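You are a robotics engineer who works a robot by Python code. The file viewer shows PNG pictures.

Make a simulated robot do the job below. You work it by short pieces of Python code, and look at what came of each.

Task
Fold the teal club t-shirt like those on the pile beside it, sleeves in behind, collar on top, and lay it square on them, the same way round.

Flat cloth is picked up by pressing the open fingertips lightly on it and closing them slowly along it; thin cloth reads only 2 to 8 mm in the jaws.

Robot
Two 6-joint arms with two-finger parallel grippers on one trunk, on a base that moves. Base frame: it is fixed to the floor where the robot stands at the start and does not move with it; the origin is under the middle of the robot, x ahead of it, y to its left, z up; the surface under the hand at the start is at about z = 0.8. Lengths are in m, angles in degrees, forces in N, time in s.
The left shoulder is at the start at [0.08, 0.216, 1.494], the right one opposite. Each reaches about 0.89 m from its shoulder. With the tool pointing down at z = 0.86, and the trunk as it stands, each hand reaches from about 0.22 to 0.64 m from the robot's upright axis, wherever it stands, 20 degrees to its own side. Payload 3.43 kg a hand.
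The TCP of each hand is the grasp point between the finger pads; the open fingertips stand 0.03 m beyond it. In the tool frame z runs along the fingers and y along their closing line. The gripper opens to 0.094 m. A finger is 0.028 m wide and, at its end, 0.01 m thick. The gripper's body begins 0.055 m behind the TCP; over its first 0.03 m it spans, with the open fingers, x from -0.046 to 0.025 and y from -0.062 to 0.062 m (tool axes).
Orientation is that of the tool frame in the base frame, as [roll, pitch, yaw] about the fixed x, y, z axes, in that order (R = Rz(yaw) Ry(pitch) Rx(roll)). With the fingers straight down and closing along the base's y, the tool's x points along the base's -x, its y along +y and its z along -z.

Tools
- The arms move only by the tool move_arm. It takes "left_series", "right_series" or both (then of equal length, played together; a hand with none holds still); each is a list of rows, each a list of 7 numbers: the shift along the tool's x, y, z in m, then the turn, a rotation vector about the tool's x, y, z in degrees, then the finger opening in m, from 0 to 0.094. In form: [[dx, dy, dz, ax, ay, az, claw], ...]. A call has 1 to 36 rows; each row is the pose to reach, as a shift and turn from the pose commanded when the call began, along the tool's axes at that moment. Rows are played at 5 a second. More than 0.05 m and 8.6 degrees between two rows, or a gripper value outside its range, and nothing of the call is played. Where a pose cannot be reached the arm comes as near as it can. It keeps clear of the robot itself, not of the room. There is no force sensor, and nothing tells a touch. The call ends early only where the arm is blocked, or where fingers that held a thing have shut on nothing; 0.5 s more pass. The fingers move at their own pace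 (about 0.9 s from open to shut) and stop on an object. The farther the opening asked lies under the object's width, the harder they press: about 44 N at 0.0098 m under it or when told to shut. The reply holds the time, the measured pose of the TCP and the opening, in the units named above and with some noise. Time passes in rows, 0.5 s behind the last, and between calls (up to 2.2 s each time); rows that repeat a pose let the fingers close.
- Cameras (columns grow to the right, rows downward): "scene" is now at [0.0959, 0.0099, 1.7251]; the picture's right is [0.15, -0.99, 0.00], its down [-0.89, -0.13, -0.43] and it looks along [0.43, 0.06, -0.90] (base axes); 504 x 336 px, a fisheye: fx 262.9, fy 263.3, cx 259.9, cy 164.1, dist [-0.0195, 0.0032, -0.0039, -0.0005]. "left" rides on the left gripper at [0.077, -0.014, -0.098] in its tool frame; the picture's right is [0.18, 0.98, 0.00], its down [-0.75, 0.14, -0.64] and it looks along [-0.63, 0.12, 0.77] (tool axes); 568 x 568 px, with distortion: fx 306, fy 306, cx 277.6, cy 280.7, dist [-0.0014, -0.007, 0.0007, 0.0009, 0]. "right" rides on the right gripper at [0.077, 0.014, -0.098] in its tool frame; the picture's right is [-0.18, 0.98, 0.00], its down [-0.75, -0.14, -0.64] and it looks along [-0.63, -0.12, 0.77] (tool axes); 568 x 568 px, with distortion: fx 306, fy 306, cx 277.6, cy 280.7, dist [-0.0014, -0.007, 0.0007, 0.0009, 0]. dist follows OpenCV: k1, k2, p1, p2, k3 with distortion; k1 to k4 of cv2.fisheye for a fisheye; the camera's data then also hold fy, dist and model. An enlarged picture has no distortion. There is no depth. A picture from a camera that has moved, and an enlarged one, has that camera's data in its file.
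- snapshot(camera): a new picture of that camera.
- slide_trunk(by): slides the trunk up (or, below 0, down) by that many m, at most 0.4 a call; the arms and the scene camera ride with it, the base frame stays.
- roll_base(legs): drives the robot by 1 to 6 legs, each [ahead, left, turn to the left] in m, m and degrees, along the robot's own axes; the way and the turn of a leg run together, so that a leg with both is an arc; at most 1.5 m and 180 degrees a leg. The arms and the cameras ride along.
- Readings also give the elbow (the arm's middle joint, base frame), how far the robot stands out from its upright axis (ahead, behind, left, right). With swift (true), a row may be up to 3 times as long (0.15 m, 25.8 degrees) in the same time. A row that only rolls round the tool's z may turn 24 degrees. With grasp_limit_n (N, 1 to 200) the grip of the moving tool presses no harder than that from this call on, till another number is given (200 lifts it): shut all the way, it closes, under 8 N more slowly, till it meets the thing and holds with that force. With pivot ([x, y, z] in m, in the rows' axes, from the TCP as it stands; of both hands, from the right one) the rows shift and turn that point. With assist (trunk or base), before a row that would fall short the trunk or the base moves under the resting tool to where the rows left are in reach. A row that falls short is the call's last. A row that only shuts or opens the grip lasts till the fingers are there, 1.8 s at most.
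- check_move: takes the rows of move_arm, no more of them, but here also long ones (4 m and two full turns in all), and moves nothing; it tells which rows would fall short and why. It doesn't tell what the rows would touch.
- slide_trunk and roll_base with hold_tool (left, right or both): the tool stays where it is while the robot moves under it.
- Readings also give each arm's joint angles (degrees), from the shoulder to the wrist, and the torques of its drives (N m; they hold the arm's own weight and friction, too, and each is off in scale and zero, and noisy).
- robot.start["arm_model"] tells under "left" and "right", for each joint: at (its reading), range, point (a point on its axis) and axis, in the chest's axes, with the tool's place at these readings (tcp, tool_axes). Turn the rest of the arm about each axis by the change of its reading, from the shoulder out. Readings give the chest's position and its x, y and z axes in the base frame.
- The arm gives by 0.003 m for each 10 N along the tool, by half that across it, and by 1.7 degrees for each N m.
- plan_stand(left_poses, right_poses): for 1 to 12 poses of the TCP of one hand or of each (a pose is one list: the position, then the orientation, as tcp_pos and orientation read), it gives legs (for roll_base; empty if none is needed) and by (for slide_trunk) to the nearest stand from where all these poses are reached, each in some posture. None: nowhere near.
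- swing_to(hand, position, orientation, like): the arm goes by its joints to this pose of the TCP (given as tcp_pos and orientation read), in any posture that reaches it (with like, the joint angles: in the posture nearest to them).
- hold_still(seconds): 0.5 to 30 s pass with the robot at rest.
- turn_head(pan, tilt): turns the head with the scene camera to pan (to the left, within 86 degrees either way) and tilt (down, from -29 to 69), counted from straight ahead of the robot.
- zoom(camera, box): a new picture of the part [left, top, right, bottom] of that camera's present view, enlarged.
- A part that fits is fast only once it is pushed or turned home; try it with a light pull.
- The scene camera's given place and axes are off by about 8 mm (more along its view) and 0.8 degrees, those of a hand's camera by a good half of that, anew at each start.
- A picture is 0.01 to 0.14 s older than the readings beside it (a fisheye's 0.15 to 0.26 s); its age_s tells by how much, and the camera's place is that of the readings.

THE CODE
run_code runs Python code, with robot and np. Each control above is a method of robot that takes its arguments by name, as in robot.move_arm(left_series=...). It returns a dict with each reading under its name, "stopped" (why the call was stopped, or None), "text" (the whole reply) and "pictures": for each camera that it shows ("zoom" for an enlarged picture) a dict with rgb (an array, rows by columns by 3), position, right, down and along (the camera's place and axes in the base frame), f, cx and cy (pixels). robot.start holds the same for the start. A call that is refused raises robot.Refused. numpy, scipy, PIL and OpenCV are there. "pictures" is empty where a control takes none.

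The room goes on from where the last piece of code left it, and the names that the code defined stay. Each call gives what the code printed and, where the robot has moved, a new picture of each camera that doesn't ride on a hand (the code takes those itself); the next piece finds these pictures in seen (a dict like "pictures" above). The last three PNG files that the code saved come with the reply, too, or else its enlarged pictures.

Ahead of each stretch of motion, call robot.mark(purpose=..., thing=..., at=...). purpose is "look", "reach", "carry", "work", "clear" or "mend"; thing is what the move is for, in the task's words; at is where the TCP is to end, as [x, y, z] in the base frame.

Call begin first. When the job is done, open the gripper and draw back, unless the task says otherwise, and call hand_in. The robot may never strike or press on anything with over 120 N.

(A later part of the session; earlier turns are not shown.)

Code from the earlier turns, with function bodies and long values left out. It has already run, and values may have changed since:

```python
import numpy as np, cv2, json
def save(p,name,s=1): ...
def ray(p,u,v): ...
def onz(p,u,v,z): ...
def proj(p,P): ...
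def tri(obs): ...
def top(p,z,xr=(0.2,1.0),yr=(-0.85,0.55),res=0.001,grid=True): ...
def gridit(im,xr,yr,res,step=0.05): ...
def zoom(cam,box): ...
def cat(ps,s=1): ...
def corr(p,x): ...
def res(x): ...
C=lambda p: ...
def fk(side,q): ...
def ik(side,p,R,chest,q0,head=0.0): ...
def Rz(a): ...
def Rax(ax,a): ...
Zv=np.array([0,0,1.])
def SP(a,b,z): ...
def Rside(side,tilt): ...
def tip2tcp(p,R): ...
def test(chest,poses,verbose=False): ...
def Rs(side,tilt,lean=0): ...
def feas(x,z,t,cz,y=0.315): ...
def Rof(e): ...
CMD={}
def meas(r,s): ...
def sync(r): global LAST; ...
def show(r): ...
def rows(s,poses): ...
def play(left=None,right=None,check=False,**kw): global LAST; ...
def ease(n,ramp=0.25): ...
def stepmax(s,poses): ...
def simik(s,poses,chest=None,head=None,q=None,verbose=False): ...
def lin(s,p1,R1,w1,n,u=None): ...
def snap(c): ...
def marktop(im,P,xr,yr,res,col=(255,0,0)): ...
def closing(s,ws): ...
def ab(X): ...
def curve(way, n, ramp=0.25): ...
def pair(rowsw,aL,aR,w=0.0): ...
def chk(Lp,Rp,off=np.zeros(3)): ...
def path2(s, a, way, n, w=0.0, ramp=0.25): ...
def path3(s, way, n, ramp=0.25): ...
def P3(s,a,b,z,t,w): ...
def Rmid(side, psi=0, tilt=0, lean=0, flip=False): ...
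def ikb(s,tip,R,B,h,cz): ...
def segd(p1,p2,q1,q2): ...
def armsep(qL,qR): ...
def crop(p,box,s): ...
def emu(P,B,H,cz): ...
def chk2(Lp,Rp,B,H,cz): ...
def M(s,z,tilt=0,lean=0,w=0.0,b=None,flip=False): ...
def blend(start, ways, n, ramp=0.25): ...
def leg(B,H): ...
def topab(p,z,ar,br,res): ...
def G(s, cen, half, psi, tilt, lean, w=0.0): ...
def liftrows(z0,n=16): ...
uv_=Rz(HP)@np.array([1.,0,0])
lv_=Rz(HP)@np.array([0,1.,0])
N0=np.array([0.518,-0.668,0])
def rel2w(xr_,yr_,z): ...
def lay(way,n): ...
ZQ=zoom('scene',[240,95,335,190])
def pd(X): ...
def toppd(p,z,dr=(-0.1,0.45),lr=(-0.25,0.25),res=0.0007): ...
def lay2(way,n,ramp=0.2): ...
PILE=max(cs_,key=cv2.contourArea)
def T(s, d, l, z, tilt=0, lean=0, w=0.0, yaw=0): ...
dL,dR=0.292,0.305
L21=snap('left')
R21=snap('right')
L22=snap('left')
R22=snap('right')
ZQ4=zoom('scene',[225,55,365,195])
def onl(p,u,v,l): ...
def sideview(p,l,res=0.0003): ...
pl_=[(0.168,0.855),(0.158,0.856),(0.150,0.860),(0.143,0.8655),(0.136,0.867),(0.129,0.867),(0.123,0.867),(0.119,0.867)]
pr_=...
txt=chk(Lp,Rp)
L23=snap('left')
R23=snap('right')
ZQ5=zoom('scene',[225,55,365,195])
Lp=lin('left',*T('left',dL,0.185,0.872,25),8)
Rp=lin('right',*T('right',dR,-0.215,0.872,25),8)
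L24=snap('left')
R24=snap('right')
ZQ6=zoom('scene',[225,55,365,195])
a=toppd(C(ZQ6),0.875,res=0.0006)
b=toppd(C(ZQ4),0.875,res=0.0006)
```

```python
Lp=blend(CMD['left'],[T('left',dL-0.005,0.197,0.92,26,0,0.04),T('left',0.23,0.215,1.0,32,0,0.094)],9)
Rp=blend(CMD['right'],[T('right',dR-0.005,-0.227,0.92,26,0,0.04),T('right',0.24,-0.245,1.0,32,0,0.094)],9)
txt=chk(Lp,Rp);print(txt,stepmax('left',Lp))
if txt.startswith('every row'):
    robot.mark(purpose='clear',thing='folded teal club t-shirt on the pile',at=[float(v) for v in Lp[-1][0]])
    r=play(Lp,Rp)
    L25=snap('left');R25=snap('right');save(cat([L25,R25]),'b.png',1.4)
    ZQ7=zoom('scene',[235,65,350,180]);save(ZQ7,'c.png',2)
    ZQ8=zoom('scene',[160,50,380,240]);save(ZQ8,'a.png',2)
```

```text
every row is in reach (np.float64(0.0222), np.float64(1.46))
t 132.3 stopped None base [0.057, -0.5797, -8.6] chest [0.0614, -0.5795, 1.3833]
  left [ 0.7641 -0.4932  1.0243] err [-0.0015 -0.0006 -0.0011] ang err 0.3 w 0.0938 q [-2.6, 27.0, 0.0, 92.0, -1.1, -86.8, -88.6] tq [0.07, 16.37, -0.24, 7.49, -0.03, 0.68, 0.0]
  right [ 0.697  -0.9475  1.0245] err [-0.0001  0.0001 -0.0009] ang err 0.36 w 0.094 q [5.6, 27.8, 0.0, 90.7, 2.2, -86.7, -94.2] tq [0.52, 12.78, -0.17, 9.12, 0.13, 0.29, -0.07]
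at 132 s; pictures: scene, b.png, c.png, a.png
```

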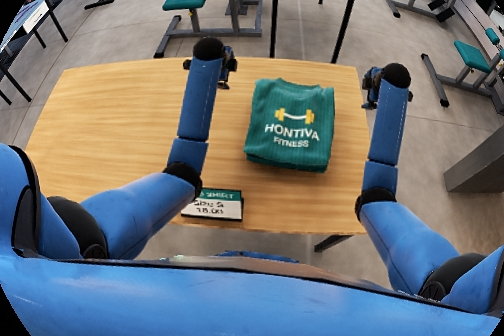

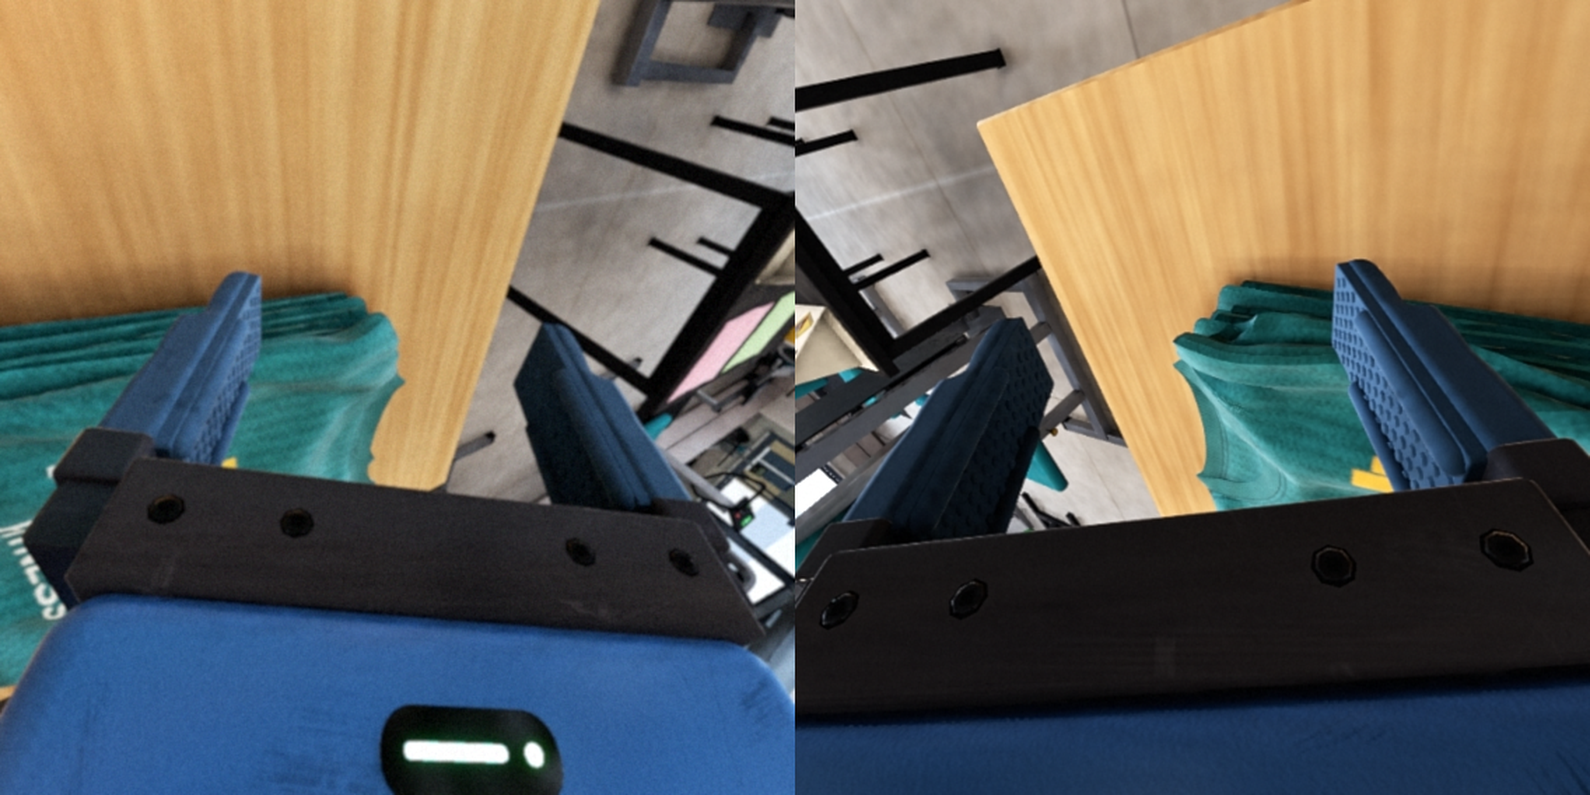

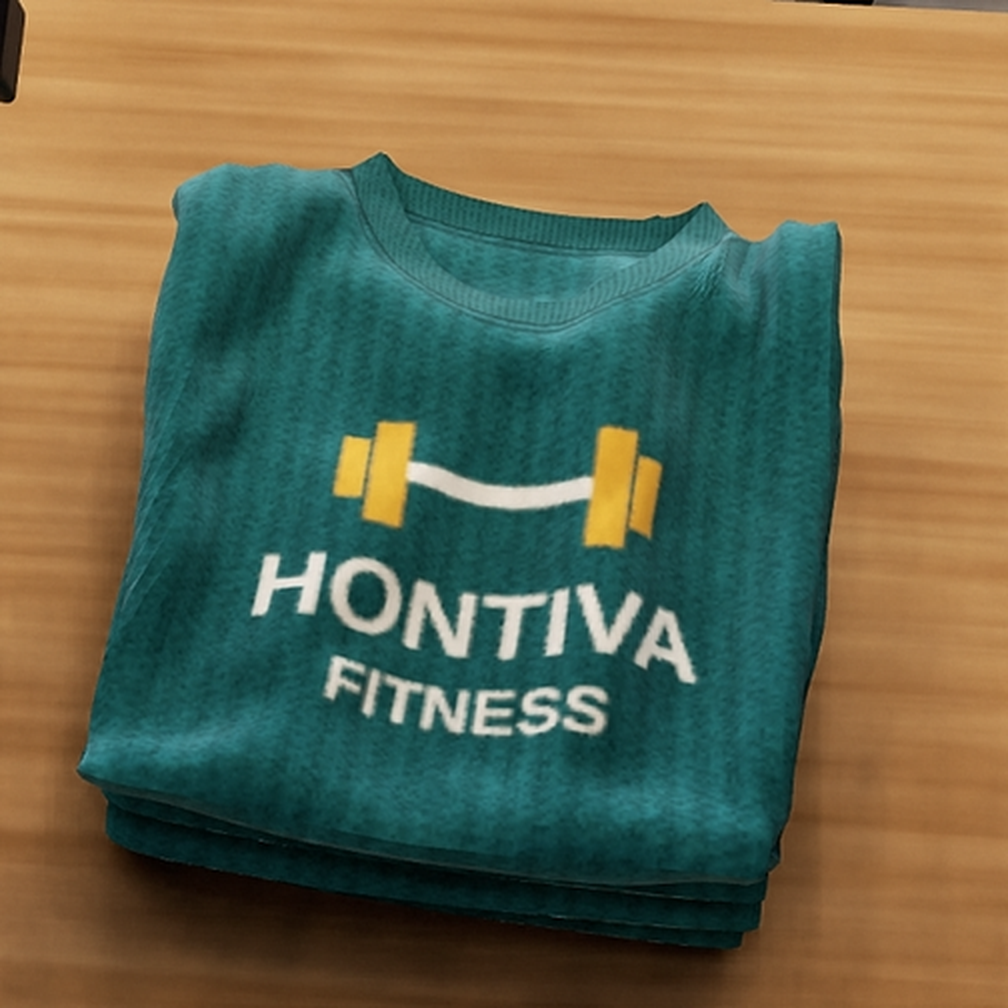

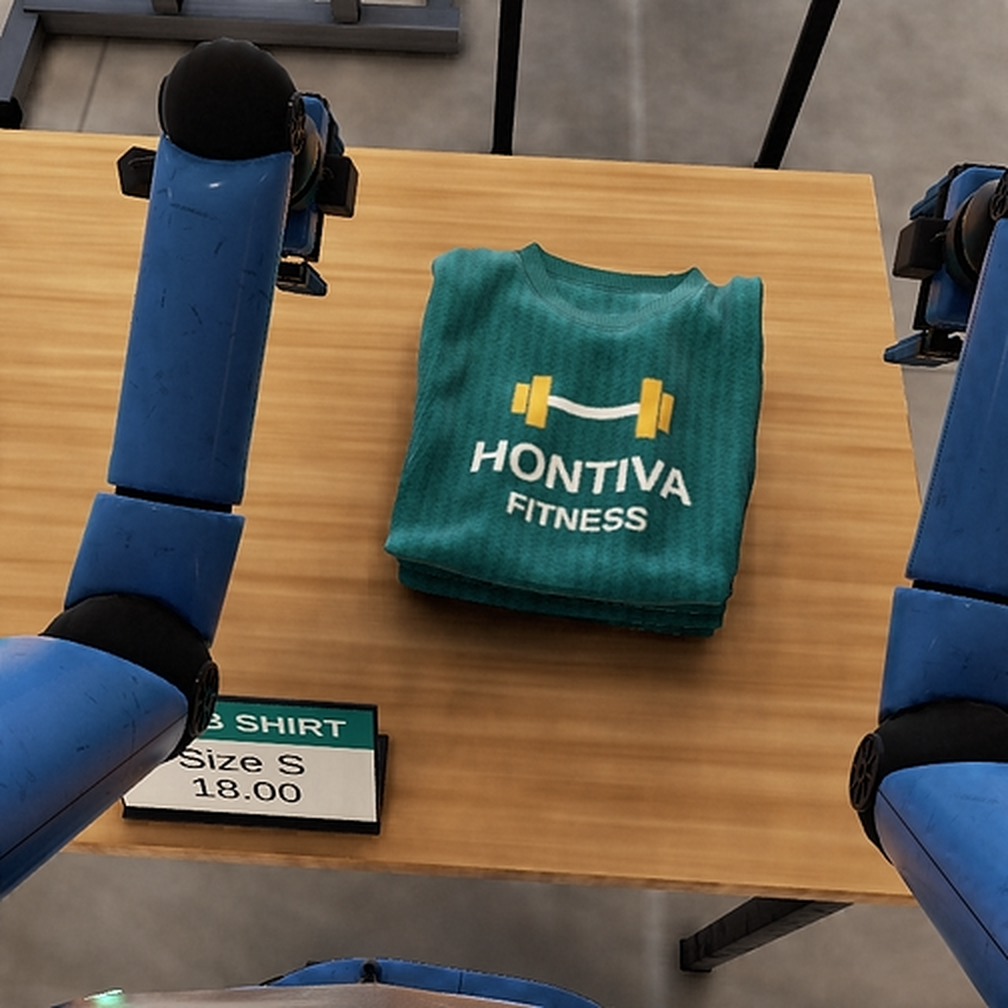

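```python
Q=C(ZQ7)
for k,o in {'shR':[(Q,835/2,223/2),(R25,(1174-795)/1.4,343/1.4)],'shL':[(Q,176/2,195/2),(L25,380/1.4,313/1.4)],'colL':[(Q,383/2,151/2),(L25,404/1.4,381/1.4)]}.items():
    X,e=tri(o);print(k,e,pd(X))
print('sign foot now',onz(C(ZQ8),379/2,834/2,0.802),'before [0.3433 -0.5422]')
print('pile foot corner now',pd(onz(Q,740/2,948/2,0.808)),'before',pd(onz(C(ZQ),676/1.7,814/1.7,0.808)))
```

```text
shR [0.0006, 0.0006] [ 0.332  -0.1534  0.8957]
shL [0.0002, 0.0002] [0.313  0.1395 0.8801]
colL [0.0012, 0.0012] [0.3674 0.0505 0.8661]
sign foot now [ 0.3451 -0.5387  0.802 ] before [0.3433 -0.5422]
pile foot corner now [ 0.0147 -0.148   0.808 ] before [ 0.015  -0.1475  0.808 ]
at 132 s; pictures: none, as the robot has not moved
```

Request:
hand_in()

```text
Handed in.
```

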